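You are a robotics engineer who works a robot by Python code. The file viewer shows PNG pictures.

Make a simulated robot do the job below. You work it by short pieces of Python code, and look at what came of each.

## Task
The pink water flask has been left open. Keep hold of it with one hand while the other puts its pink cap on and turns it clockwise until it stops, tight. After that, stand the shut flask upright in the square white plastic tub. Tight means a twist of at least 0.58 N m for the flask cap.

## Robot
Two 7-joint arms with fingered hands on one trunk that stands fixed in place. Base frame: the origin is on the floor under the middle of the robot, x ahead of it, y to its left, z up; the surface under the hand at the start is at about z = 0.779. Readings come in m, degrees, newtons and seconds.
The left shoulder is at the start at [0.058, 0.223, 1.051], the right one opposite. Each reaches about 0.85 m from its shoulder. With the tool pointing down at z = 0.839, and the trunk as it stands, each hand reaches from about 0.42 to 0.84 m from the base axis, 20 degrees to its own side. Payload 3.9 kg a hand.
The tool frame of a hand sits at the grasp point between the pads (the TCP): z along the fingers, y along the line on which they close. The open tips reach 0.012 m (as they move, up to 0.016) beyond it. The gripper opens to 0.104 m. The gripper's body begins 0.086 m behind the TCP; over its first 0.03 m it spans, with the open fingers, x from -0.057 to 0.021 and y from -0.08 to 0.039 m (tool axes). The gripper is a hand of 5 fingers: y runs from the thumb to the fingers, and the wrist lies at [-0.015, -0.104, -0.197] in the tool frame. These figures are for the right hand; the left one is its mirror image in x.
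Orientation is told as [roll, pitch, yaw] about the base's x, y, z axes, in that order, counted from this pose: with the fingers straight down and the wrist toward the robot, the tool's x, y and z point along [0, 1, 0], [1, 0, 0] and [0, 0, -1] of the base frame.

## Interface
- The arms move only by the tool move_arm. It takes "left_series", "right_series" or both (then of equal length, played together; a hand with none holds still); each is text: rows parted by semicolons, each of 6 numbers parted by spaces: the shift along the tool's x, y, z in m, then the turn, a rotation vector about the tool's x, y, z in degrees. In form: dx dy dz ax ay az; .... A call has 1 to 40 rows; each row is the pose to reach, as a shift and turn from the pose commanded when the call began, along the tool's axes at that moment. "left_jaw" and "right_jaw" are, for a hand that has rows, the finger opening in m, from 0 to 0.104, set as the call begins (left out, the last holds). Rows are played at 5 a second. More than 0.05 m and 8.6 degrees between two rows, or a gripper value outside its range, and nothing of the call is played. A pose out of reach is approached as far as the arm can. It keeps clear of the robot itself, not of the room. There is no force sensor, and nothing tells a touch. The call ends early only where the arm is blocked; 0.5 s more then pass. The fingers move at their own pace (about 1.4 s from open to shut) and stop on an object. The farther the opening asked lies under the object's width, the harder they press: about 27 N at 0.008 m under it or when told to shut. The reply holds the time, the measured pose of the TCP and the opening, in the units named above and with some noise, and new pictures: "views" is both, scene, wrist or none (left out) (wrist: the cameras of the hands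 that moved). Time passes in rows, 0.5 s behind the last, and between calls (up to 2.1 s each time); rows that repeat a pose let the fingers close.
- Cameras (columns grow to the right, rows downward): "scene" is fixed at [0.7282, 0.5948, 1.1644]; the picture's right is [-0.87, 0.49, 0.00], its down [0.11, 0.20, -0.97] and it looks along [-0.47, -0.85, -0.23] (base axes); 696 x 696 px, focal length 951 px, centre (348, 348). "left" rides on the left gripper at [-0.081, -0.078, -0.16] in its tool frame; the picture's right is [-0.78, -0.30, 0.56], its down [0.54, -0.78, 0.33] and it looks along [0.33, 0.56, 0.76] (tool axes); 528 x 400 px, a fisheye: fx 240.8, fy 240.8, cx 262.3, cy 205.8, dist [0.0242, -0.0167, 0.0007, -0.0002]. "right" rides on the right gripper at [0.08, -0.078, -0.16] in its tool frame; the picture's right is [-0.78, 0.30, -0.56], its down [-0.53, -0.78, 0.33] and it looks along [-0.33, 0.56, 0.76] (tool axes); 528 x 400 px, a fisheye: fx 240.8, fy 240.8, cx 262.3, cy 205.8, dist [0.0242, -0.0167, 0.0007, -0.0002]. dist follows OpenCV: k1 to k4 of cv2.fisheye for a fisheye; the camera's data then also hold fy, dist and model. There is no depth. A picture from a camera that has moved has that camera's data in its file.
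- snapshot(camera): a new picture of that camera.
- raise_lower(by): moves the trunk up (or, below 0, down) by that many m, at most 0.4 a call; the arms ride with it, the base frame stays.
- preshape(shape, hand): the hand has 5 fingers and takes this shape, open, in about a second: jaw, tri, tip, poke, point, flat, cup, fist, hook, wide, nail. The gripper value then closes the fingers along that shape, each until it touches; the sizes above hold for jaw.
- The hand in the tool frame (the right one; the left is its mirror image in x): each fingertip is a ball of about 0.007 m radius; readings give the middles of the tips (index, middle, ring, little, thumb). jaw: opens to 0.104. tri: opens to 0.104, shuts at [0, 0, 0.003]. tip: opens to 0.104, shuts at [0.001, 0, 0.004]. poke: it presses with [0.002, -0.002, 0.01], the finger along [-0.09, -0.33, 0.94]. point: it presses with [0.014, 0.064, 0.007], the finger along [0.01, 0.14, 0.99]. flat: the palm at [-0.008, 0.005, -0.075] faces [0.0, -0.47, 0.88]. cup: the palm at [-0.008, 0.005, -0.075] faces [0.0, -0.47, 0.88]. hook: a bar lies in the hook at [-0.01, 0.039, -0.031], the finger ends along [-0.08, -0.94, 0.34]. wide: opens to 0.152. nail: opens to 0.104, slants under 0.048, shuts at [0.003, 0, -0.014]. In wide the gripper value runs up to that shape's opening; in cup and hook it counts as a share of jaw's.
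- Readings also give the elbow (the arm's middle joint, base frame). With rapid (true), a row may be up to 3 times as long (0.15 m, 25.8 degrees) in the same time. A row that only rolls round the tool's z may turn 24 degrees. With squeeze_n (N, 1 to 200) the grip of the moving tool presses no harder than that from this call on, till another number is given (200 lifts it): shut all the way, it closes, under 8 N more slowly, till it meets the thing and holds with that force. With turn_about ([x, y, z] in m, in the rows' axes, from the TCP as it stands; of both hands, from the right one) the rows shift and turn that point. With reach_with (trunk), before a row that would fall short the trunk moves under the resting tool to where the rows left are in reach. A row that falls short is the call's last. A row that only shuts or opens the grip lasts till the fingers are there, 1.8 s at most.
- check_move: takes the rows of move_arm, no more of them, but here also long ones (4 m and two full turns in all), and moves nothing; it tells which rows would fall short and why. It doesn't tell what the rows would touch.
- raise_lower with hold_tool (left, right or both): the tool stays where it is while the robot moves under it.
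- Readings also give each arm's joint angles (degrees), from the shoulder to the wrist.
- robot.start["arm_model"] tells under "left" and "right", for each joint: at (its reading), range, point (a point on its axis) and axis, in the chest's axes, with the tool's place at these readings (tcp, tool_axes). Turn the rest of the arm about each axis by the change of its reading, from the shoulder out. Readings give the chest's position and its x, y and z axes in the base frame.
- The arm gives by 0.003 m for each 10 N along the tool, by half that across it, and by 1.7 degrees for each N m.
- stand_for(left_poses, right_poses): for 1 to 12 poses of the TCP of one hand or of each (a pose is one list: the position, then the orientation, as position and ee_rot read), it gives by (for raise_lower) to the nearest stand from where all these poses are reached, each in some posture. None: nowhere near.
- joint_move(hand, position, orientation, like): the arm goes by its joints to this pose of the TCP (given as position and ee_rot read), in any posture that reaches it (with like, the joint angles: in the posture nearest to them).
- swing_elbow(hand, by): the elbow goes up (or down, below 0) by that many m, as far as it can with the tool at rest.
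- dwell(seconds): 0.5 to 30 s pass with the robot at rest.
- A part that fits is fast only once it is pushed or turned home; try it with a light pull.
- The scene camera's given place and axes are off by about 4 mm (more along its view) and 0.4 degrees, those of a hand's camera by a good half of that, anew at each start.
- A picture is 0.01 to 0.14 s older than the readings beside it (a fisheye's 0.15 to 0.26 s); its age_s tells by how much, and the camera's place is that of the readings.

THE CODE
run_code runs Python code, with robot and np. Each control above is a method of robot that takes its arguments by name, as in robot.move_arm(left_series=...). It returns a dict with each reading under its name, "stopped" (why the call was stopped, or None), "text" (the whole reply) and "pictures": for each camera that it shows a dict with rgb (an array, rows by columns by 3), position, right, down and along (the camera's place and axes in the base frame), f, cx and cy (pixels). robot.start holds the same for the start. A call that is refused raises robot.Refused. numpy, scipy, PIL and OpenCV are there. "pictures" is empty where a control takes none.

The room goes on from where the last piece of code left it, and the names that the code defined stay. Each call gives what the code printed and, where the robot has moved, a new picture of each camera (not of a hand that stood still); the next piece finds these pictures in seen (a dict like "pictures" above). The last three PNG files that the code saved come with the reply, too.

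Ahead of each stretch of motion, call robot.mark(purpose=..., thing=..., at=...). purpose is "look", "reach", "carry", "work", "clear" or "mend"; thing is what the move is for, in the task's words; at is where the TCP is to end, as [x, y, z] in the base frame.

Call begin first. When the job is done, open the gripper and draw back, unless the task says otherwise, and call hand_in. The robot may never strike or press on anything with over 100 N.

Request:
begin()

```text
The code runs in /workdir/runs/start0.
time_s: 0.0
left_position: [0.5931, 0.1483, 1.105]
left_ee_rot: [0.1, 0.2, 0.1]
left_grip_width: 0.1038
left_shape: jaw
left_fingertips: [[-0.0053, 0.0579, 0.0027], [0.0111, 0.0584, 0.0043], [0.0282, 0.0596, -0.0003], [0.0426, 0.0572, -0.0188], [0.0002, -0.0589, 0.0024]]
left_joint angles: [106.8, 25.2, -51.5, 82.5, 58.6, -108.2, 42.9]
left_elbow: [0.3551, 0.3471, 1.101]
right_position: [0.5133, -0.2961, 1.0838]
right_ee_rot: [0.1, 0.1, 0.1]
right_grip_width: 0.1036
right_shape: jaw
right_fingertips: [[0.0054, 0.0582, 0.0028], [-0.0113, 0.0589, 0.0042], [-0.0281, 0.0586, 0.0001], [-0.0429, 0.0572, -0.0186], [-0.0005, -0.0591, 0.0024]]
right_joint angles: [99.5, 51.8, -43.3, 102.2, -109.2, 109.2, -142.1]
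right_elbow: [0.2727, -0.4715, 1.065]
trunk travel left (down, up): [-0.175, 0.216]
chest position: [0.0209, -0.0013, 1.0577]
chest axes: [[0.9856, 0.0005, -0.1689], [-0.0004, 1.0, 0.0008], [0.1689, -0.0007, 0.9856]]
at 0 s; pictures: scene, right, left
```

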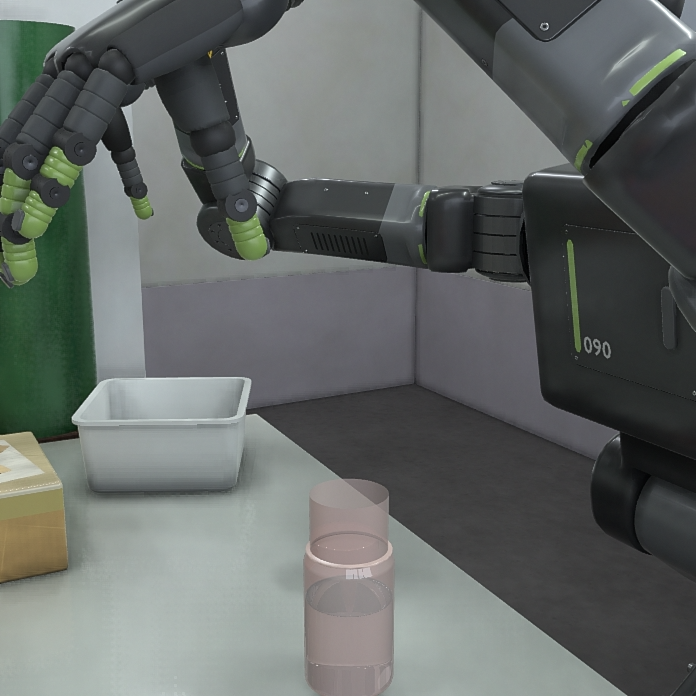

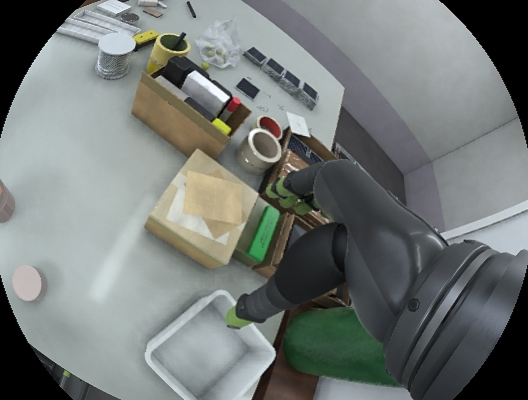

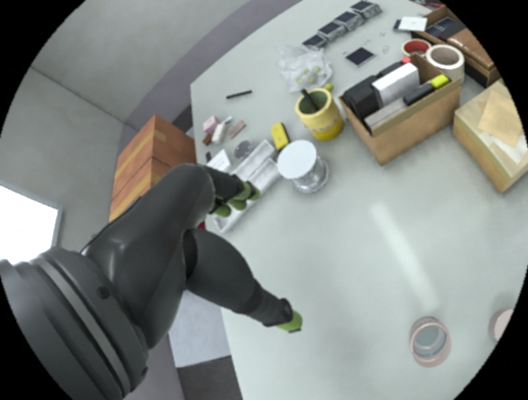

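```python
import numpy as np, cv2, json
from PIL import Image
S=robot.start
for k,v in S.items():
    if k=='pictures':
        for c,p in v.items():
            print(c,{a:(b if a!='rgb' else b.shape) for a,b in p.items()})
    else: print(k,':',v)
def save(img,name,box=None,sc=1):
    if box: img=img[box[1]:box[3],box[0]:box[2]]
    Image.fromarray(cv2.resize(img,None,fx=sc,fy=sc,interpolation=cv2.INTER_CUBIC)).save(name)
P0=S['pictures']
save(P0['scene']['rgb'],'a.png',(250,450,450,696),4)
save(P0['right']['rgb'],'b.png',None,2)
save(P0['left']['rgb'],'c.png',None,2)
```

```text
stopped : None
text : time_s: 0.0
left_position: [0.5931, 0.1483, 1.105]
left_ee_rot: [0.1, 0.2, 0.1]
left_grip_width: 0.1038
left_shape: jaw
left_fingertips: [[-0.0053, 0.0579, 0.0027], [0.0111, 0.0584, 0.0043], [0.0282, 0.0596, -0.0003], [0.0426, 0.0572, -0.0188], [0.0002, -0.0589, 0.0024]]
left_joint angles: [106.8, 25.2, -51.5, 82.5, 58.6, -108.2, 42.9]
left_elbow: [0.3551, 0.3471, 1.101]
right_position: [0.5133, -0.2961, 1.0838]
right_ee_rot: [0.1, 0.1, 0.1]
right_grip_width: 0.1036
right_shape: jaw
right_fingertips: [[0.0054, 0.0582, 0.0028], [-0.0113, 0.0589, 0.0042], [-0.0281, 0.0586, 0.0001], [-0.0429, 0.0572, -0.0186], [-0.0005, -0.0591, 0.0024]]
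right_joint angles: [99.5, 51.8, -43.3, 102.2, -109.2, 109.2, -142.1]
right_elbow: [0.2727, -0.4715, 1.065]
trunk travel left (down, up): [-0.175, 0.216]
chest position: [0.0209, -0.0013, 1.0577]
chest axes: [[0.9856, 0.0005, -0.1689], [-0.0004, 1.0, 0.0008], [0.1689, -0.0007, 0.9856]]
time_s : 0.0
left_position : [0.5931, 0.1483, 1.105]
left_ee_rot : [0.1, 0.2, 0.1]
left_grip_width : 0.1038
left_shape : jaw
left_fingertips : [[-0.0053, 0.0579, 0.0027], [0.0111, 0.0584, 0.0043], [0.0282, 0.0596, -0.0003], [0.0426, 0.0572, -0.0188], [0.0002, -0.0589, 0.0024]]
left_joint angles : [106.8, 25.2, -51.5, 82.5, 58.6, -108.2, 42.9]
left_elbow : [0.3551, 0.3471, 1.101]
right_position : [0.5133, -0.2961, 1.0838]
right_ee_rot : [0.1, 0.1, 0.1]
right_grip_width : 0.1036
right_shape : jaw
right_fingertips : [[0.0054, 0.0582, 0.0028], [-0.0113, 0.0589, 0.0042], [-0.0281, 0.0586, 0.0001], [-0.0429, 0.0572, -0.0186], [-0.0005, -0.0591, 0.0024]]
right_joint angles : [99.5, 51.8, -43.3, 102.2, -109.2, 109.2, -142.1]
right_elbow : [0.2727, -0.4715, 1.065]
trunk travel left (down, up) : [-0.175, 0.216]
chest position : [0.0209, -0.0013, 1.0577]
chest axes : [[0.9856, 0.0005, -0.1689], [-0.0004, 1.0, 0.0008], [0.1689, -0.0007, 0.9856]]
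scene {'position': array([0.7282, 0.5948, 1.1644]), 'right': array([-0.8737,  0.4865,  0.    ]), 'down': array([ 0.111 ,  0.1993, -0.9736]), 'along': array([-0.4737, -0.8506, -0.2282]), 'f': 950.8, 'cx': 348.0, 'cy': 348.0, 'age_s': 0.118, 'rgb': (696, 696, 3)}
right {'position': array([ 0.4346, -0.2151,  1.2434]), 'right': array([ 0.2989, -0.7756,  0.556 ]), 'down': array([-0.7764, -0.5364, -0.3309]), 'along': array([ 0.5549, -0.3328, -0.7625]), 'f': 240.8, 'cx': 262.3, 'cy': 205.8, 'fy': 240.8, 'dist': array([ 0.0242, -0.0167,  0.0007, -0.0002]), 'model': 'fisheye', 'age_s': 0.214, 'rgb': (400, 528, 3)}
left {'position': array([0.5142, 0.067 , 1.2634]), 'right': array([-0.295 , -0.7773, -0.5558]), 'down': array([-0.7792,  0.5324, -0.331 ]), 'along': array([ 0.5532,  0.3354, -0.7626]), 'f': 240.8, 'cx': 262.3, 'cy': 205.8, 'fy': 240.8, 'dist': array([ 0.0242, -0.0167,  0.0007, -0.0002]), 'model': 'fisheye', 'age_s': 0.204, 'rgb': (400, 528, 3)}
arm_model : {'left': {'at': [106.78, 25.22, -51.48, 82.48, 58.56, -108.2, 42.9], 'range': [[-66.0, 170.0], [-23.0, 147.0], [-147.0, 147.0], [2.0, 144.0], [-164.0, 164.0], [-115.0, 115.0], [-172.0, 172.0]], 'point': [[0.0374, 0.1544, 0.0002], [0.0374, 0.2239, 0.0001], [0.1225, 0.2658, 0.026], [0.3237, 0.3493, 0.1002], [0.3647, 0.2972, 0.1734], [0.416, 0.1644, 0.3219], [0.4561, 0.1644, 0.2842]], 'axis': [[-0.0001, -1.0, 0.0008], [-0.291, 0.0008, 0.9567], [-0.8656, -0.4261, -0.263], [0.4815, -0.5641, -0.6708], [-0.2496, 0.6455, -0.7219], [-0.4656, -0.7336, -0.495], [-0.7286, 0.0003, 0.6849]], 'slides': [False, False, False, False, False, False, False], 'tcp': [0.5524, 0.1493, 0.1452], 'tool_axes': [[-0.0009, 1.0, -0.0014], [0.9855, 0.0011, 0.1697], [0.1697, -0.0012, -0.9855]]}, 'right': {'at': [99.55, 51.8, -43.25, 102.2, -109.18, 109.21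, -142.11], 'range': [[-66.0, 170.0], [-23.0, 147.0], [-147.0, 147.0], [2.0, 144.0], [-164.0, 164.0], [-115.0, 115.0], [-172.0, 172.0]], 'point': [[0.0373, -0.1527, 0.0004], [0.0373, -0.2222, 0.0005], [0.0972, -0.2995, 0.0108], [0.2452, -0.4712, 0.0509], [0.285, -0.4285, 0.1307], [0.3405, -0.3091, 0.2886], [0.3806, -0.3091, 0.2509]], 'axis': [[-0.0001, -1.0, 0.0008], [0.1683, -0.0008, -0.9857], [0.6095, -0.7858, 0.1047], [-0.6795, -0.4499, 0.5795], [0.2702, 0.5809, 0.7678], [-0.421, 0.7885, -0.4483], [0.7287, -0.0003, -0.6848]], 'slides': [False, False, False, False, False, False, False], 'tcp': [0.477, -0.2942, 0.1119], 'tool_axes': [[-0.0005, 1.0, -0.001], [0.9855, 0.0006, 0.1698], [0.1698, -0.0009, -0.9855]]}}
at 0 s; pictures: a.png, b.png, c.png
```

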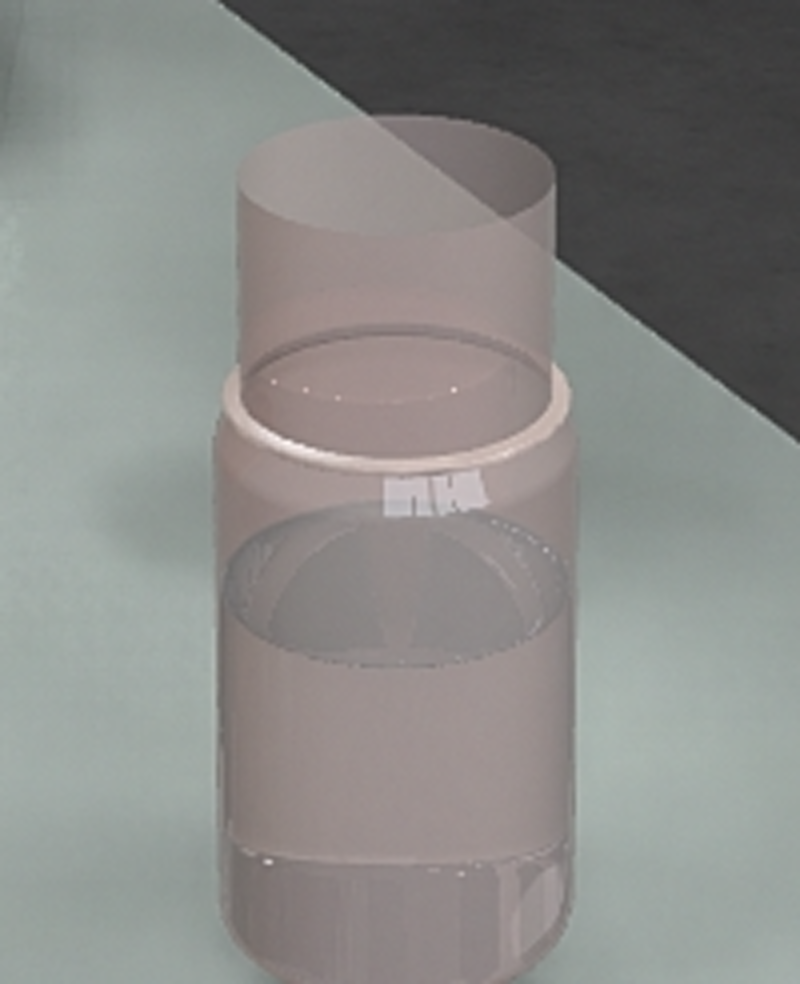

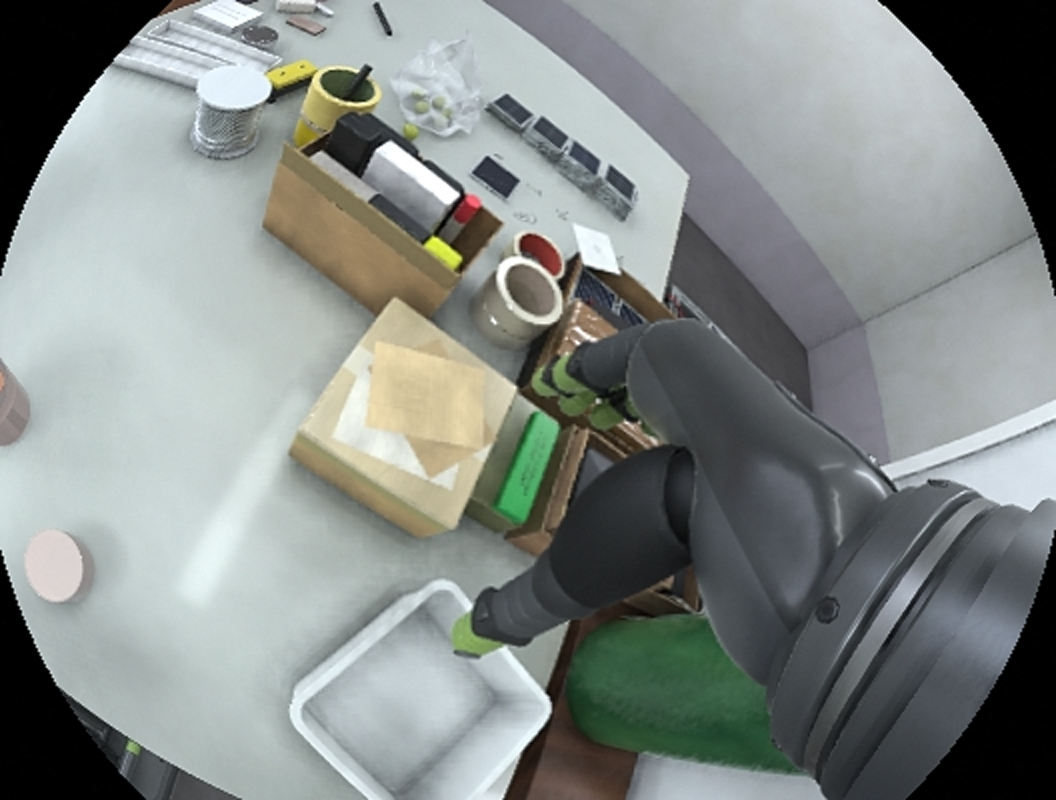

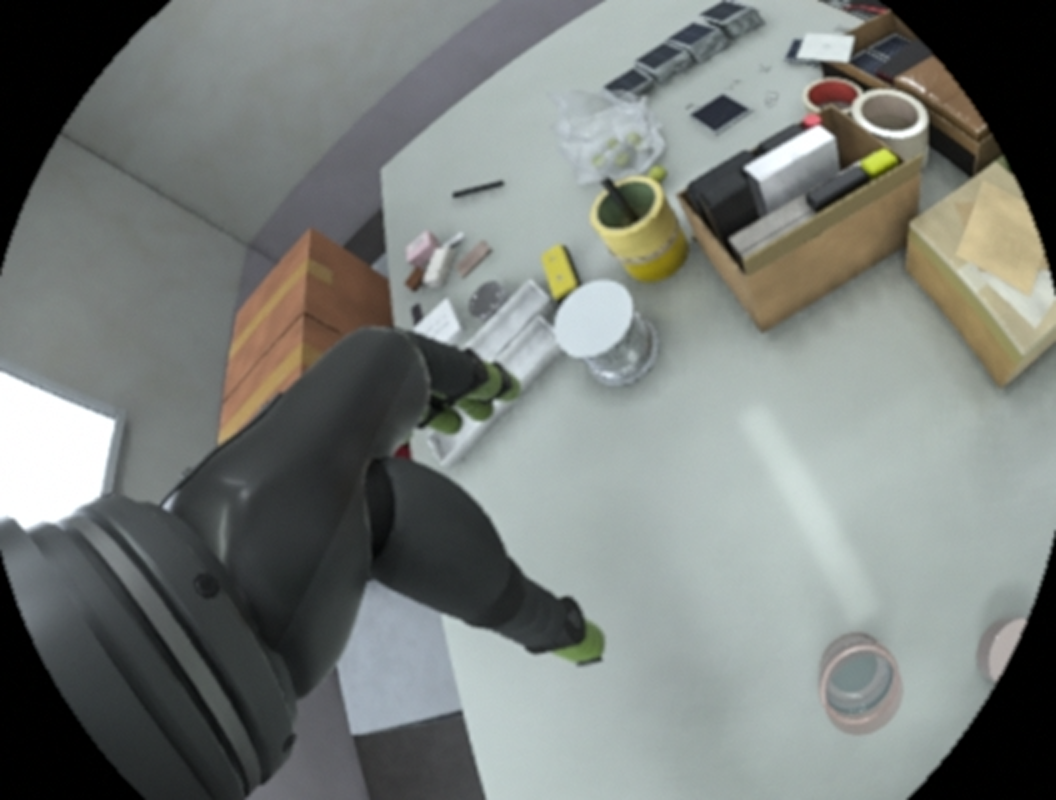

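```python
from scipy.spatial.transform import Rotation as Rot
from scipy.optimize import least_squares
def camR(c): return np.array([c['right'],c['down'],c['along']])
def proj(c,X):
    X=np.atleast_2d(X); q=(X-c['position'])@camR(c).T
    if c.get('model')=='fisheye':
        r=np.hypot(q[:,0],q[:,1]); th=np.arctan2(r,q[:,2]); k=c['dist']
        td=th*(1+k[0]*th**2+k[1]*th**4+k[2]*th**6+k[3]*th**8)
        s=td/np.maximum(r,1e-12)
        return np.c_[c['cx']+c['f']*q[:,0]*s,c['cy']+c['fy']*q[:,1]*s]
    return np.c_[c['cx']+c['f']*q[:,0]/q[:,2],c['cy']+c['f']*q[:,1]/q[:,2]]
def ray(c,u,v):
    x=(u-c['cx'])/c['f']; y=(v-c['cy'])/c.get('fy',c['f'])
    if c.get('model')=='fisheye':
        td=np.hypot(x,y); th=td; k=c['dist']
        for i in range(30): th=td/(1+k[0]*th**2+k[1]*th**4+k[2]*th**6+k[3]*th**8)
        d=np.array([x/td*np.sin(th),y/td*np.sin(th),np.cos(th)])
    else: d=np.array([x,y,1.]); d/=np.linalg.norm(d)
    return camR(c).T@d
def onz(c,u,v,z):
    d=ray(c,u,v); return c['position']+d*(z-c['position'][2])/d[2]
def tri(obs):
    A=np.zeros((3,3));b=np.zeros(3)
    for c,u,v in obs:
        d=ray(c,u,v);M=np.eye(3)-np.outer(d,d);A+=M;b+=M@c['position']
    X=np.linalg.solve(A,b)
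    return X,[np.round(proj(c,X)[0]-[u,v],1) for c,u,v in obs]
def avgsnap(cam,n=6):
    ims=[];
    for i in range(n):
        r=robot.snapshot(camera=cam); c=r['pictures'][cam]; ims.append(c['rgb'].astype(float))
    c=dict(c); c['rgb']=np.clip(np.mean(ims,0),0,255).astype(np.uint8); return c,r
A0={}
for cam in ['scene','left','right']:
    A0[cam],r=avgsnap(cam)
print(r['time_s'])
save(A0['left']['rgb'],'a.png',(390,290,528,390),8)
save(A0['right']['rgb'],'b.png',(0,160,100,320),6)
save(A0['scene']['rgb'],'c.png',(270,460,430,696),4)
print(onz(A0['right'],28,283,0.80), onz(A0['left'],430,343,0.9), onz(A0['left'],428,334,0.78))
print(tri([(A0['scene'],349,494),(A0['left'],430.5,346)]))
```

```text
Traceback (most recent call last):
  File "code2", line 37, in <module>
    print(r['time_s'])
          ~^^^^^^^^^^
KeyError: 'time_s'
at 0 s; pictures: none, as the robot has not moved
```

```python
print(r.keys(), r['text'])
save(A0['left']['rgb'],'a.png',(390,290,528,390),8)
save(A0['right']['rgb'],'b.png',(0,160,100,320),6)
save(A0['scene']['rgb'],'c.png',(270,460,430,696),4)
print(onz(A0['right'],28,283,0.80), onz(A0['left'],430,343,0.9), onz(A0['left'],428,334,0.78))
print(tri([(A0['scene'],349,494),(A0['left'],430.5,346)]))
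```

```text
dict_keys(['stopped', 'text', 'taken', 'pictures']) taken
[ 0.36089061 -0.06931582  0.8       ] [0.43449293 0.0687859  0.9       ] [0.42612481 0.0664137  0.78      ]
(array([0.43508498, 0.06958371, 0.92230206]), [array([-0.1,  0.1]), array([0. , 0.1])])
at 0 s; pictures: a.png, b.png, c.png
```

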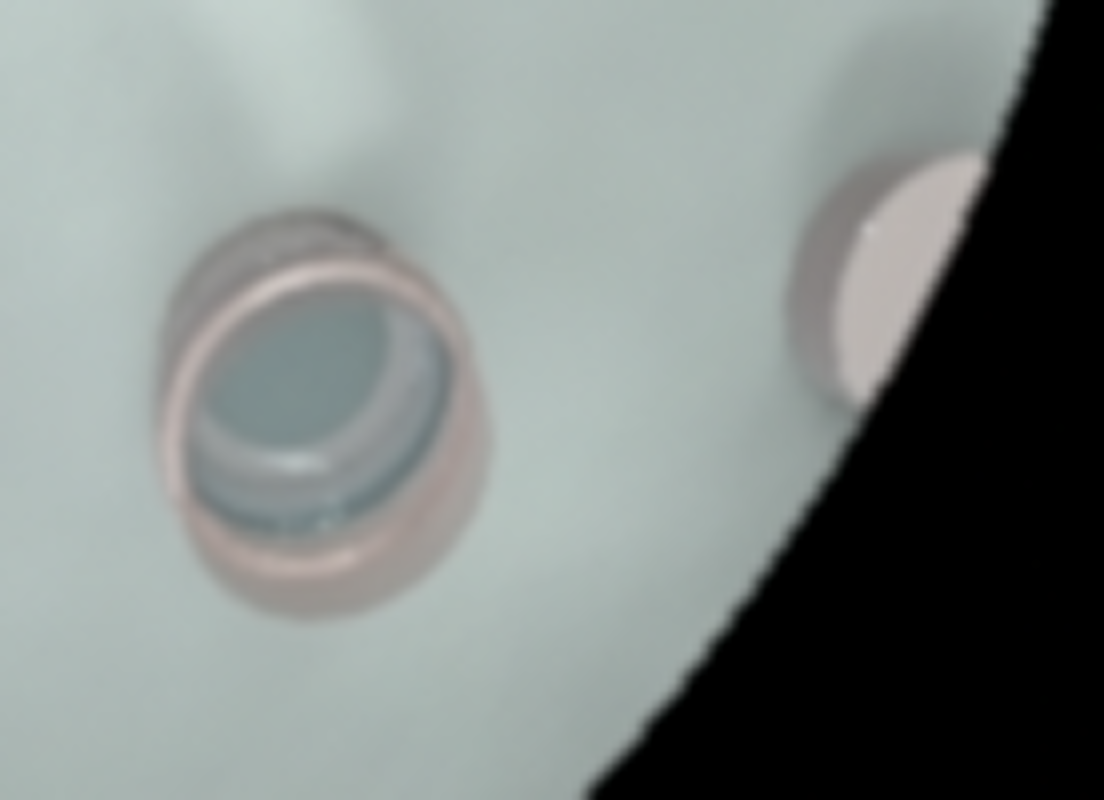

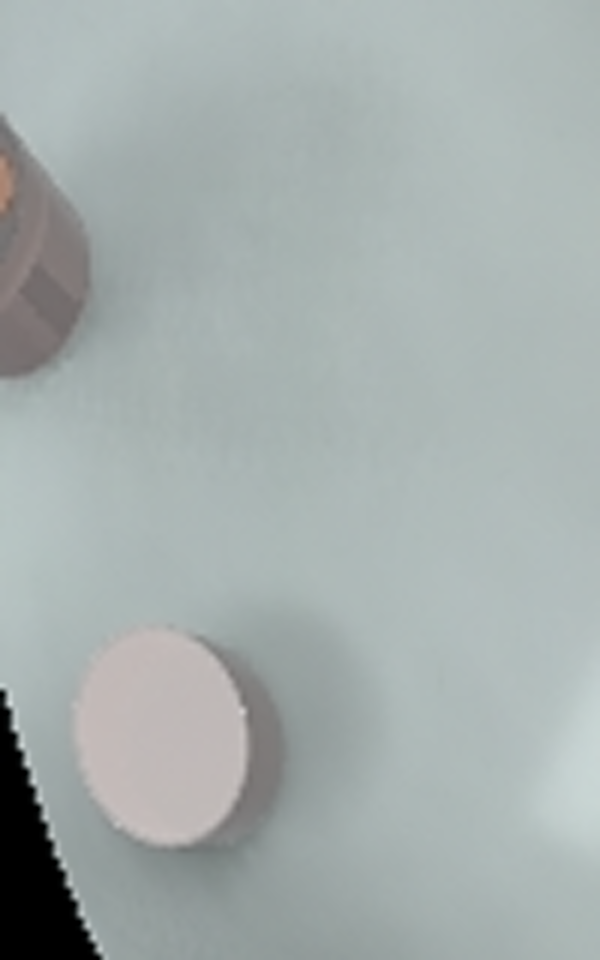

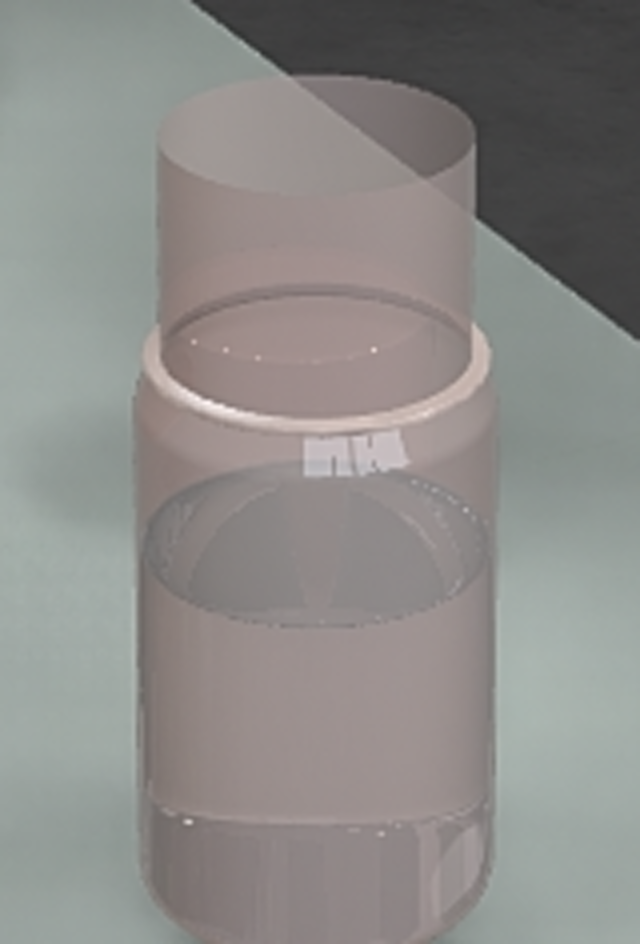

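```python
def circ(cx,cy,z,r,n=360):
    t=np.linspace(0,2*np.pi,n,endpoint=False); return np.c_[cx+r*np.cos(t),cy+r*np.sin(t),np.full(n,z)]
def dcurve(c,C,pts):
    p=proj(c,C); a=p; b=np.roll(p,-1,0); out=[]
    for q in pts:
        ab=b-a; t=np.clip(((q-a)*ab).sum(1)/(ab*ab).sum(1),0,1); d=np.linalg.norm(a+ab*t[:,None]-q,axis=1); out.append(d.min())
    return np.array(out)
def px(pts,box,sc): return (np.array(pts,float)+0.5)/sc-0.5+np.array(box[:2])
def fitc(obs,x0):
    f=lambda x:np.concatenate([dcurve(c,circ(*x),p) for c,p in obs])
    r=least_squares(f,x0,x_scale=0.001,diff_step=1e-4); return np.round(r.x,4),np.round(r.fun,1)
sb=(270,460);lb=(390,290);rb=(0,160)
mouth=[(A0['scene'],px([(157,140),(316,74),(476,135),(316,197),(200,180),(430,178)],sb,4)),(A0['left'],px([(494,440),(310,620),(420,580),(220,580),(470,520)],lb,8))]
print('mouth',fitc(mouth,[.435,.07,.922,.027]))
ring=[(A0['scene'],px([(150,355),(316,424),(483,355),(220,410),(420,408)],sb,4)),(A0['left'],px([(173,450),(340,270),(300,565),(240,305),(440,330),(220,540)],lb,8))]
print('ring',fitc(ring,[.435,.07,.88,.03]))
capt=[(A0['right'],px([(75,720),(160,628),(248,745),(175,846),(115,825),(220,660),(230,815),(100,655)],rb,6)),(A0['left'],px([(836,310),(870,228),(980,152),(860,400),(920,175)],lb,8)),(A0['scene'],px([(193,342),(226,350),(258,357),(374,350),(310,250)],sb,4))]
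print('captop',fitc(capt,[.365,-.07,.81,.03]))
x=fitc(capt,[.365,-.07,.81,.03])[0]
def overlay(c,curves,name,box,sc):
    img=c['rgb'][box[1]:box[3],box[0]:box[2]]; img=cv2.resize(img,None,fx=sc,fy=sc,interpolation=cv2.INTER_CUBIC).copy()
    for C in curves:
        p=(proj(c,C)-box[:2]+0.5)*sc-0.5
        for q in p[::max(1,len(p)//60)]: 
            if np.all(np.abs(q)<1e4): cv2.circle(img,(int(round(q[0])),int(round(q[1]))),1,(255,0,0),-1)
    Image.fromarray(img).save(name)
cs=[circ(*x),circ(x[0],x[1],0.779,x[3]),circ(.435,.0696,.779,.026)]
overlay(A0['right'],cs,'a.png',(0,160,100,320),6)
save(A0['scene']['rgb'],'b.png',(50,350,290,510),4)
save(A0['right']['rgb'],'c.png',(130,270,300,400),6)
```

```text
mouth (array([0.4341, 0.068 , 0.9225, 0.0273]), array([0.3, 0.1, 0.8, 0.1, 0.6, 0.3, 0.3, 1. , 0.7, 0.2, 0.2]))
ring (array([0.4344, 0.0692, 0.8834, 0.028 ]), array([1.4, 0.1, 0. , 0.2, 0.2, 0.7, 1.2, 0.7, 1.2, 1. , 0.2]))
captop (array([ 0.3616, -0.0713,  0.8206,  0.029 ]), array([1. , 0.3, 0.8, 0.3, 0.5, 1.2, 0.7, 0.9, 1.4, 0.1, 1.1, 1.7, 0.9,
       0.2, 0.8, 0.5, 0.1, 0.4]))
at 0 s; pictures: a.png, b.png, c.png
```

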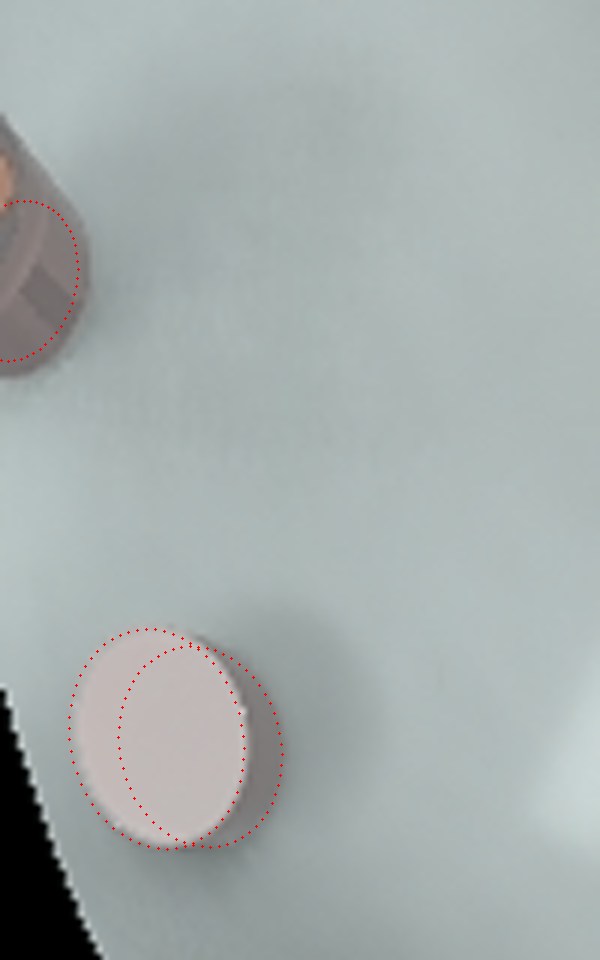

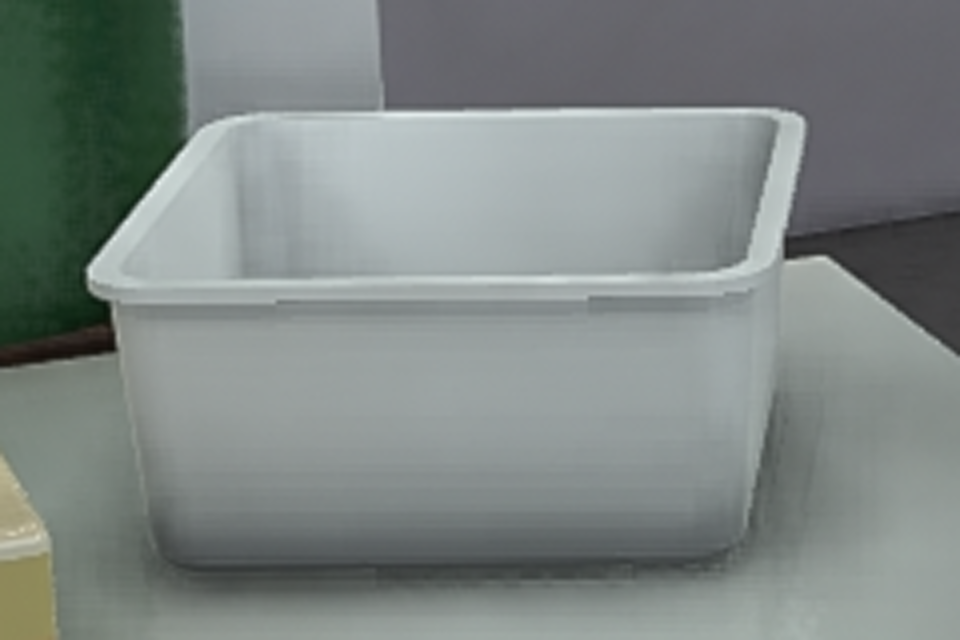

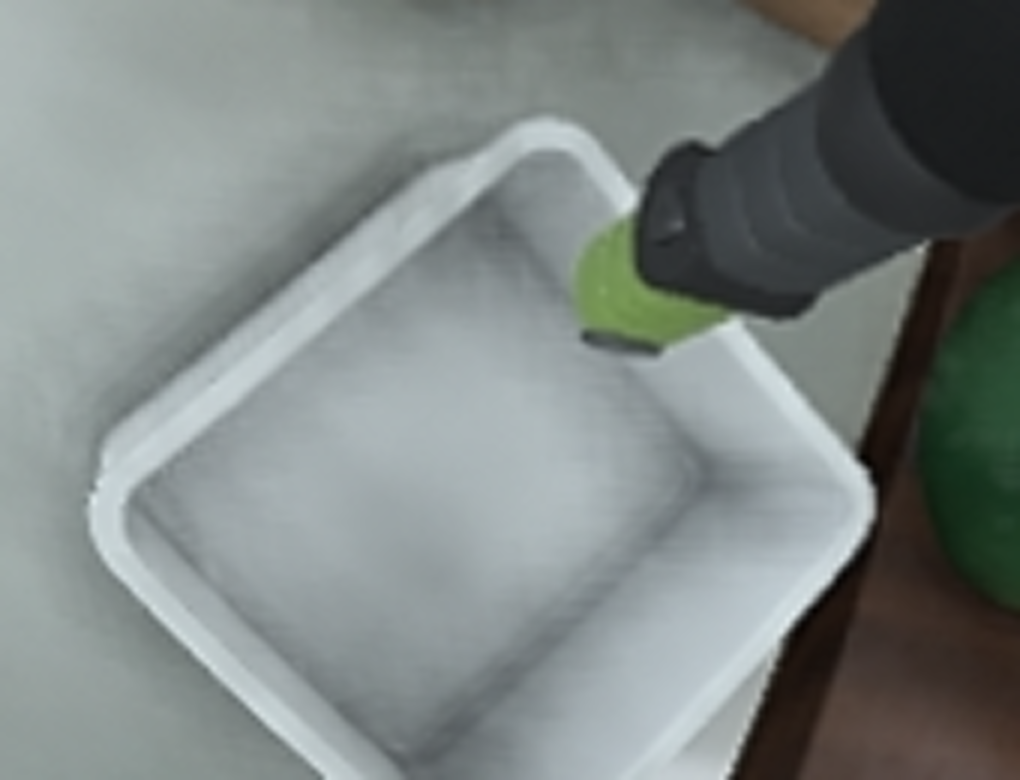

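```python
sp=px([(80,285),(770,280),(810,108),(220,115)],(50,350),4); rp=px([(548,95),(68,518),(480,900),(895,505)],(130,270),6)
T=[]
for a,b in zip(sp,rp):
    X,e=tri([(A0['scene'],*a),(A0['right'],*b)]); print(X.round(4),e); T.append(X)
T=np.array(T); print(T.mean(0), [np.linalg.norm(T[i]-T[i-1]).round(3) for i in range(4)])
for p in px([(165,568),(740,555)],(50,350),4): print(onz(A0['scene'],*p,0.779))
# cardboard box
print('box',tri([(A0['right'],145,226),(A0['left'],502,191)]), tri([(A0['right'],199,149),(A0['left'],455,112)]))
print([onz(A0['right'],u,v,0.779).round(3) for u,v in [(145,226),(210,268)]],[onz(A0['right'],u,v,0.86).round(3) for u,v in [(148,217),(229,263),(258,194),(199,149)]])
print('table edge',[onz(A0['scene'],u,v,0.779).round(3) for u,v in [(256,414),(400,524),(620,695),(0,443)]])
# flask silhouettes
c=A0['scene']
for z in [0.779,0.79,0.80,0.82,0.84,0.86,0.87,0.883,0.9225]:
    p=proj(c,[.4345,.069,z])[0]; d=(np.array([.4345,.069,z])-c['position'])@c['along']; print(z,p.round(1),'mm/px',round(d/c['f']*1000,3))
overlay(c,[circ(.4345,.069,z,r) for z,r in [(.9225,.0273),(.8834,.030),(.872,.0318),(.79,.0318),(.779,.027)]],'a.png',(270,460,430,696),4)
```

```text
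[ 0.5238 -0.3604  0.8686] [array([-0.1,  0. ]), array([-0.1,  0. ])]
[ 0.3649 -0.2861  0.8659] [array([-0.9,  0.2]), array([-0.4,  0.4])]
[ 0.2939 -0.4259  0.8702] [array([-1.7,  0.4]), array([-0.7,  0.9])]
[ 0.4466 -0.5185  0.867 ] [array([-1.4, -0.2]), array([-0.6,  0.6])]
[ 0.40727464 -0.3977371   0.86792157] [np.float64(0.176), np.float64(0.175), np.float64(0.157), np.float64(0.179)]
[ 0.5015852  -0.38296073  0.779     ]
[ 0.36229121 -0.31620037  0.779     ]
box (array([ 0.56950329, -0.20303818,  0.7889773 ]), [array([-0.6,  0.6]), array([-0.3, -0.8])]) (array([ 0.73996221, -0.20898073,  0.85377244]), [array([-1.5,  1.3]), array([-0.7, -1.9])])
[array([ 0.574, -0.203,  0.779]), array([ 0.568, -0.359,  0.779])] [array([ 0.566, -0.202,  0.86 ]), array([ 0.569, -0.362,  0.86 ]), array([ 0.733, -0.363,  0.86 ]), array([ 0.74, -0.21,  0.86])]
table edge [array([ 0.231, -0.557,  0.779]), array([ 0.255, -0.148,  0.779]), array([0.277, 0.173, 0.779]), array([ 0.559, -0.6  ,  0.779])]
0.779 [349.1 683.3] mm/px 0.709
0.79 [349.1 669.4] mm/px 0.707
0.8 [349.1 656.7] mm/px 0.704
0.82 [349.1 631. ] mm/px 0.699
0.84 [349.2 604.9] mm/px 0.695
0.86 [349.2 578.5] mm/px 0.69
0.87 [349.2 565.1] mm/px 0.687
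0.883 [349.2 547.6] mm/px 0.684
0.9225 [349.2 493.4] mm/px 0.675
at 0 s; pictures: a.png
```

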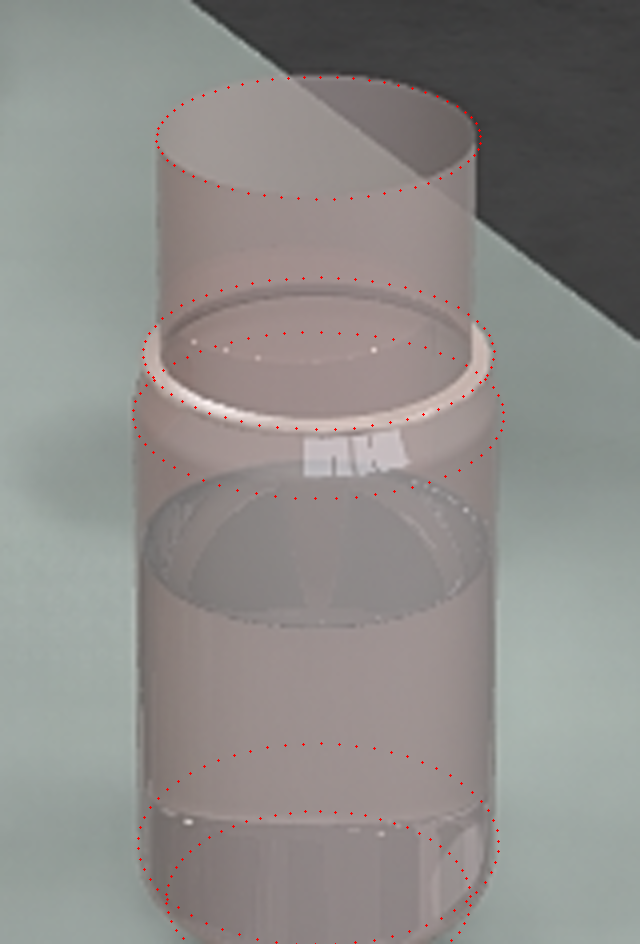

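```python
R0=np.array([[0,1,0],[1,0,0],[0,0,-1.]]).T
def Rrpy(rpy): return Rot.from_euler('xyz',rpy,degrees=True).as_matrix()@R0
def rpyR(R): return Rot.from_matrix(R@R0.T).as_euler('xyz',degrees=True)
def Rdown(yaw): return Rrpy([0,0,yaw])
def Rside(a,pitch=0):
    a=np.radians(a);p=np.radians(pitch)
    z=np.array([np.cos(a)*np.cos(p),np.sin(a)*np.cos(p),-np.sin(p)]); y=np.array([-np.sin(a),np.cos(a),0]); return np.c_[np.cross(y,z),y,z]
AM=S['arm_model']
chest=(np.array(S['chest position']),np.array(S['chest axes']).T)
def fk(h,q,ch=None):
    ch=ch or chest; m=AM[h]; R=np.eye(3); t=np.zeros(3); pts=[];axs=[]
    for i in range(7):
        p=np.array(m['point'][i]);a=np.array(m['axis'][i]);a/=np.linalg.norm(a)
        pts.append(R@p+t);axs.append(R@a)
        Ri=Rot.from_rotvec(a*np.radians(q[i]-m['at'][i])).as_matrix()
        t=t+R@(p-Ri@p); R=R@Ri
    P=R@np.array(m['tcp'])+t; Rt=R@np.array(m['tool_axes']).T
    return ch[0]+ch[1]@P, ch[1]@Rt, ch[0]+np.array(pts)@ch[1].T, np.array(axs)@ch[1].T
for h in ['left','right']:
    p,R,pts,_=fk(h,AM[h]['at']); print(p.round(4),rpyR(R).round(1)); print(pts.round(3))
cmd={h:(np.array(S[h+'_position']),Rrpy(S[h+'_ee_rot'])) for h in ['left','right']}
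def rows(h,poses):
    p0,Rc=cmd[h]; out=[]
    for p,R in poses:
        d=Rc.T@(np.array(p)-p0); w=Rot.from_matrix(Rc.T@R).as_rotvec(degrees=True)
        out.append(' '.join('%.5f'%v for v in d)+' '+' '.join('%.3f'%v for v in w))
    return '; '.join(out)
FL=np.array([.4345,.069]); CAP=np.array([.362,-.071])
for yaw in [0,45,90,120,150,180]:
    r=robot.check_move(right_series=rows('right',[([.42,-.18,1.0],Rdown(yaw/2)),([*CAP,.90],Rdown(yaw)),([*CAP,.80],Rdown(yaw)),([*CAP,.95],Rdown(yaw)),([*FL,.96],Rdown(yaw)),([*FL,.91],Rdown(yaw))]))
    print(yaw,r['text'])
print(r.keys())
```

```text
[0.5898 0.1482 1.1076] [-0.  -0.   0.1]
[[0.058 0.153 1.052]
 [0.058 0.223 1.052]
 [0.146 0.265 1.063]
 [0.357 0.348 1.102]
 [0.41  0.296 1.167]
 [0.485 0.163 1.305]
 [0.518 0.163 1.261]]
[ 0.51   -0.2953  1.0872] [-0.  -0.1  0.1]
[[ 0.058 -0.154  1.052]
 [ 0.058 -0.223  1.052]
 [ 0.119 -0.301  1.052]
 [ 0.271 -0.472  1.066]
 [ 0.324 -0.43   1.138]
 [ 0.405 -0.31   1.284]
 [ 0.439 -0.31   1.24 ]]
0 every row is in reach
right fingertips at the last pose, as now bent (base frame): [[0.491, 0.076, 0.908], [0.492, 0.059, 0.907], [0.492, 0.042, 0.911], [0.49, 0.027, 0.93], [0.374, 0.07, 0.909]]
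45 every row is in reach
right fingertips at the last pose, as now bent (base frame): [[0.47, 0.115, 0.908], [0.483, 0.104, 0.907], [0.495, 0.092, 0.911], [0.504, 0.08, 0.93], [0.391, 0.028, 0.909]]
90 right hand would fall short: row 2, 3, 4, 5, 6 (row 2: joint 7 at its end (1 is at the shoulder); short by 0.09 m and 26.0 degrees; another posture of the arm reaches the last pose; with reach_with the robot looks for a place from which the rows are in reach)
right fingertips at the last pose, as now bent (base frame): [[0.427, 0.128, 0.908], [0.444, 0.129, 0.907], [0.461, 0.129, 0.911], [0.476, 0.127, 0.93], [0.433, 0.011, 0.909]]
120 right hand would fall short: row 1, 2, 3, 4, 5, 6 (row 1: joint 7 at its end (1 is at the shoulder); short by 0.017 m and 6.0 degrees; another posture of the arm reaches the last pose; with reach_with the robot looks for a place from which the rows are in reach)
right fingertips at the last pose, as now bent (base frame): [[0.399, 0.117, 0.908], [0.413, 0.126, 0.907], [0.428, 0.135, 0.911], [0.442, 0.141, 0.93], [0.463, 0.019, 0.909]]
150 right hand would fall short: row 1, 2, 3, 4, 5, 6 (row 1: joint 7 at its end (1 is at the shoulder); short by 0.063 m and 28.0 degrees; another posture of the arm reaches the last pose; with reach_with the robot looks for a place from which the rows are in reach)
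right fingertips at the last pose, as now bent (base frame): [[0.38, 0.094, 0.908], [0.388, 0.109, 0.907], [0.396, 0.124, 0.911], [0.405, 0.136, 0.93], [0.484, 0.04, 0.909]]
180 right hand would fall short: row 1, 2, 3, 4, 5, 6 (row 1: joint 7 at its end (1 is at the shoulder); short by 0.088 m and 47.0 degrees; another posture of the arm reaches the last pose; with reach_with the robot looks for a place from which the rows are in reach)
right fingertips at the last pose, as now bent (base frame): [[0.375, 0.064, 0.908], [0.374, 0.081, 0.907], [0.374, 0.098, 0.911], [0.376, 0.113, 0.93], [0.492, 0.07, 0.909]]
dict_keys(['stopped', 'text', 'right hand would fall short', 'right fingertips at the last pose, as now bent (base frame)', 'pictures'])
at 0 s; pictures: scene
```

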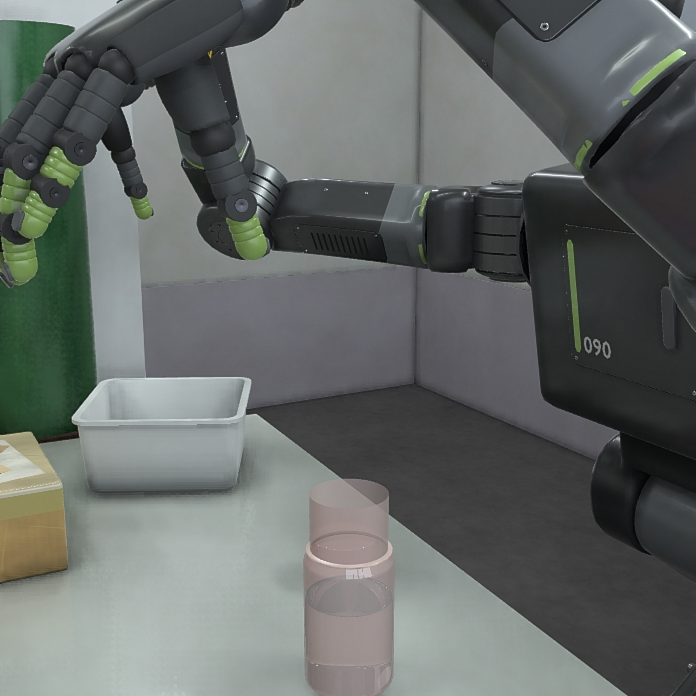

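```python
def ik(h,p,R,q0,w=0.002,ch=None):
    rg=np.array(AM[h]['range']); q0=np.clip(q0,rg[:,0]+.01,rg[:,1]-.01)
    def f(q):
        P,Rt,_,_=fk(h,q,ch); return np.r_[(P-p)*100,Rot.from_matrix(Rt@R.T).as_rotvec()*30,w*(q-q0)]
    r=least_squares(f,q0,bounds=(rg[:,0],rg[:,1])); return r.x,np.linalg.norm(r.fun[:6])
for name,qs in [('now',np.array(AM['right']['at'])),('flip',np.array([99.5,51.8,-43.3,102.2,70.8,-109.2,37.9]))]:
    print(name)
    q00,e=ik('right',np.r_[FL,.91],Rdown(0),qs)
    res={}
    for sg in [1,-1]:
        q=q00
        for yaw in range(0,sg*241,sg*20):
            q,e=ik('right',np.r_[FL,.91],Rdown(yaw),q)
            if e>0.1: break
            res[yaw]=(q.round(0),fk('right',q)[2][3].round(2))
    for y in sorted(res): print(y,*res[y])
for yaw in [-30,-60,-90,-120,-150]:
    r=robot.check_move(right_series=rows('right',[([*CAP,.80],Rdown(45)),([*FL,.96],Rdown(45)),([*FL,.91],Rdown(45)),([*FL,.91],Rdown(0)),([*FL,.91],Rdown(yaw))]))
    print(yaw,r['text'].split('\n')[0])
for yaw in [50,60,70,80]:
    r=robot.check_move(right_series=rows('right',[([*CAP,.90],Rdown(45)),([*CAP,.80],Rdown(45)),([*FL,.96],Rdown(45)),([*FL,.91],Rdown(45)),([*FL,.91],Rdown(yaw))]))
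    print(yaw,r['text'].split('\n')[0])
```

```text
now
-240 [ 130.    8. -123.   85.  -16.   55.  101.] [ 0.35 -0.25  1.21]
-220 [ 125.    4. -119.   74.  -19.   72.   87.] [ 0.36 -0.23  1.18]
-200 [ 121.   -2. -116.   65.  -22.   87.   73.] [ 0.36 -0.2   1.16]
-180 [ 119.   -8. -115.   57.  -27.  100.   57.] [ 0.36 -0.16  1.15]
-160 [ 119.  -14. -114.   52.  -34.  109.   41.] [ 0.36 -0.13  1.15]
-140 [ 119.  -17. -114.   52.  -42.  114.   24.] [ 0.35 -0.11  1.15]
-120 [ 121.  -18. -113.   57.  -51.  115.    8.] [ 0.34 -0.1   1.16]
-100 [ 121.  -17. -108.   65.  -63.  115.   -5.] [ 0.35 -0.11  1.16]
-80 [ 120.  -14. -102.   75.  -77.  115.  -17.] [ 0.35 -0.13  1.15]
-60 [116. -10. -97.  85. -90. 115. -30.] [ 0.36 -0.15  1.14]
-40 [ 111.   -5.  -91.   95. -104.  115.  -46.] [ 0.38 -0.18  1.12]
-20 [ 103.    0.  -83.  104. -119.  115.  -65.] [ 0.38 -0.21  1.07]
0 [  90.    4.  -71.  110. -133.  115.  -91.] [ 0.38 -0.23  1.  ]
20 [  89.   10.  -69.  114. -130.  102. -109.] [ 0.38 -0.26  1.  ]
40 [  87.   15.  -67.  114. -123.   90. -130.] [ 0.37 -0.29  0.99]
60 [  85.   17.  -63.  110. -113.   82. -154.] [ 0.37 -0.3   0.98]
flip
-100 [ 126.  -19. -115.   65.  124. -110.  172.] [ 0.33 -0.1   1.18]
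-80 [ 120.  -14. -102.   75.  103. -115.  163.] [ 0.35 -0.13  1.16]
-60 [ 116.  -10.  -97.   85.   90. -115.  150.] [ 0.36 -0.15  1.14]
-40 [ 111.   -5.  -91.   95.   76. -115.  134.] [ 0.38 -0.18  1.12]
-20 [ 103.    0.  -83.  104.   62. -115.  115.] [ 0.38 -0.21  1.07]
0 [  90.    4.  -71.  110.   47. -115.   89.] [ 0.38 -0.23  1.  ]
20 [  89.   10.  -69.  114.   50. -102.   71.] [ 0.38 -0.26  1.  ]
40 [ 87.  15. -67. 114.  57. -90.  50.] [ 0.37 -0.29  0.99]
60 [ 85.  17. -63. 110.  67. -82.  26.] [ 0.37 -0.3   0.98]
80 [ 83.  17. -60. 104.  79. -80.   0.] [ 0.37 -0.3   0.97]
100 [ 83.  13. -58.  95.  90. -85. -24.] [ 0.37 -0.28  0.97]
120 [ 84.   8. -57.  85.  98. -93. -45.] [ 0.37 -0.25  0.97]
140 [  86.    3.  -57.   74.  103. -103.  -65.] [ 0.38 -0.22  0.98]
160 [  89.   -3.  -59.   65.  105. -114.  -84.] [ 0.38 -0.19  1.  ]
180 [  99.   -6.  -77.   57.  119. -115. -107.] [ 0.38 -0.17  1.06]
200 [ 111.  -11.  -99.   52.  132. -115. -132.] [ 0.37 -0.14  1.11]
220 [ 119.  -17. -112.   52.  136. -115. -155.] [ 0.35 -0.11  1.14]
240 [ 121.  -18. -113.   57.  129. -115. -172.] [ 0.34 -0.1   1.16]
-30 every row is in reach
-60 every row is in reach
-90 every row is in reach
-120 every row is in reach
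-150 right hand would fall short: row 5 (row 5: the arm would meet the other arm; short by 0.0 m and 23.0 degrees; the last pose is in reach with the trunk moved by -0.05 m; with reach_with the robot looks for a place from which the rows are in reach)
50 every row is in reach
60 every row is in reach
70 every row is in reach
80 right hand would fall short: row 5 (row 5: joint 7 at its end (1 is at the shoulder); short by 0.0 m and 4.0 degrees; another posture of the arm reaches the last pose; with reach_with the robot looks for a place from which the rows are in reach)
at 0 s; pictures: scene
```

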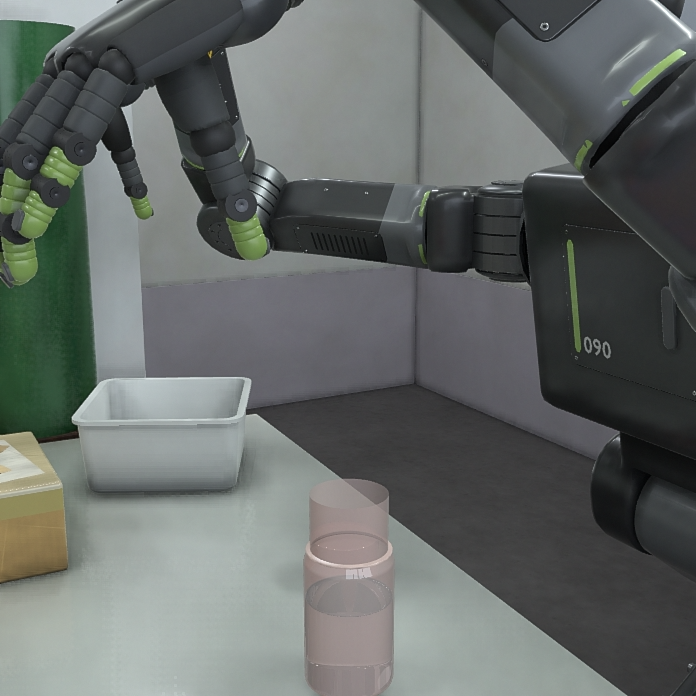

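```python
from scipy.spatial.transform import Slerp
def interp(a,b,n):
    sl=Slerp([0,1],Rot.from_matrix([a[1],b[1]])); return [(np.array(a[0])+(np.array(b[0])-a[0])*t,sl(t).as_matrix()) for t in np.linspace(0,1,n+1)[1:]]
for a in [-50,-70,-90]:
  for pit in [0,15,30]:
    R=Rside(a,pit); g=np.r_[FL,.845]; pre=g-0.10*R[:,2]
    path=interp(cmd['left'],(pre,R),14)+interp((pre,R),(g,R),3)
    q=np.array(AM['left']['at']); emax=0
    for p,Rr in path:
        q,e=ik('left',p,Rr,q); emax=max(e,emax)
    pts=fk('left',q)[2]
    r=robot.check_move(left_series=rows('left',path))
    print(a,pit,q.round(0),round(emax,2),'elbow',pts[3].round(3),'w',pts[5].round(3),pts[6].round(3),r['text'].split('\n')[0])
```

```text
-50 0 [-14.  -1. -15. 133.  -2. -20.  85.] 2.85 elbow [-0.057  0.212  0.744] w [0.228 0.153 0.83 ] [0.281 0.141 0.83 ] left hand would fall short: row 9, 10, 11, 12, 13, 14, 15, 16, 17 (row 9: joint 4 at its end (1 is at the shoulder); short by 0.025 m and 7.0 degrees; another posture of the arm reaches the last pose; with reach_with the robot looks for a place from which the rows are in reach)
-50 15 [ 32.  45. -66. 140. -33. -71. 152.] 5.64 elbow [0.159 0.441 0.829] w [0.23  0.151 0.882] [0.282 0.14  0.87 ] left hand would fall short: row 9, 10, 11, 12, 13, 14, 15, 16, 17 (row 9: joint 4 at its end (1 is at the shoulder); short by 0.015 m and 4.0 degrees; another posture of the arm reaches the last pose; with reach_with the robot looks for a place from which the rows are in reach)
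-50 30 [ 63.  45. -87. 144. -10. -90. 153.] 8.57 elbow [0.255 0.44  0.905] w [0.24  0.139 0.931] [0.29  0.131 0.909] left hand would fall short: row 10, 11, 12, 13, 14, 15, 16, 17 (row 10: joint 4 at its end (1 is at the shoulder); short by 0.018 m and 4.0 degrees; the last pose is in reach with the trunk moved by 0.05 m; with reach_with the robot looks for a place from which the rows are in reach)
-70 0 [ -4.  22. -14. 129.  39. -20.  70.] 0.0 elbow [0.003 0.341 0.75 ] w [0.269 0.219 0.83 ] [0.315 0.189 0.83 ] every row is in reach
-70 15 [  1.  25. -15. 136.  24. -41.  81.] 0.0 elbow [0.033 0.354 0.752] w [0.27  0.216 0.882] [0.316 0.187 0.87 ] every row is in reach
-70 30 [ 16.  35. -26. 141.  16. -60.  94.] 2.08 elbow [0.106 0.403 0.782] w [0.275 0.201 0.931] [0.32  0.176 0.909] left hand would fall short: row 12, 13, 14, 15, 16 (row 12: joint 4 at its end (1 is at the shoulder); short by 0.007 m and 1.0 degrees; another posture of the arm reaches the last pose; with reach_with the robot looks for a place from which the rows are in reach)
-90 0 [  4.  23.  -7. 119.  88. -40.  31.] 0.0 elbow [0.05  0.347 0.748] w [0.33  0.266 0.83 ] [0.363 0.222 0.83 ] every row is in reach
-90 15 [ 10.  32. -12. 126.  69. -43.  50.] 0.0 elbow [0.079 0.392 0.771] w [0.33  0.263 0.882] [0.363 0.221 0.87 ] every row is in reach
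-90 30 [ 20.  40. -20. 131.  53. -51.  65.] 0.0 elbow [0.122 0.427 0.804] w [0.33  0.247 0.931] [0.363 0.209 0.909] every row is in reach
at 0 s; pictures: scene
```

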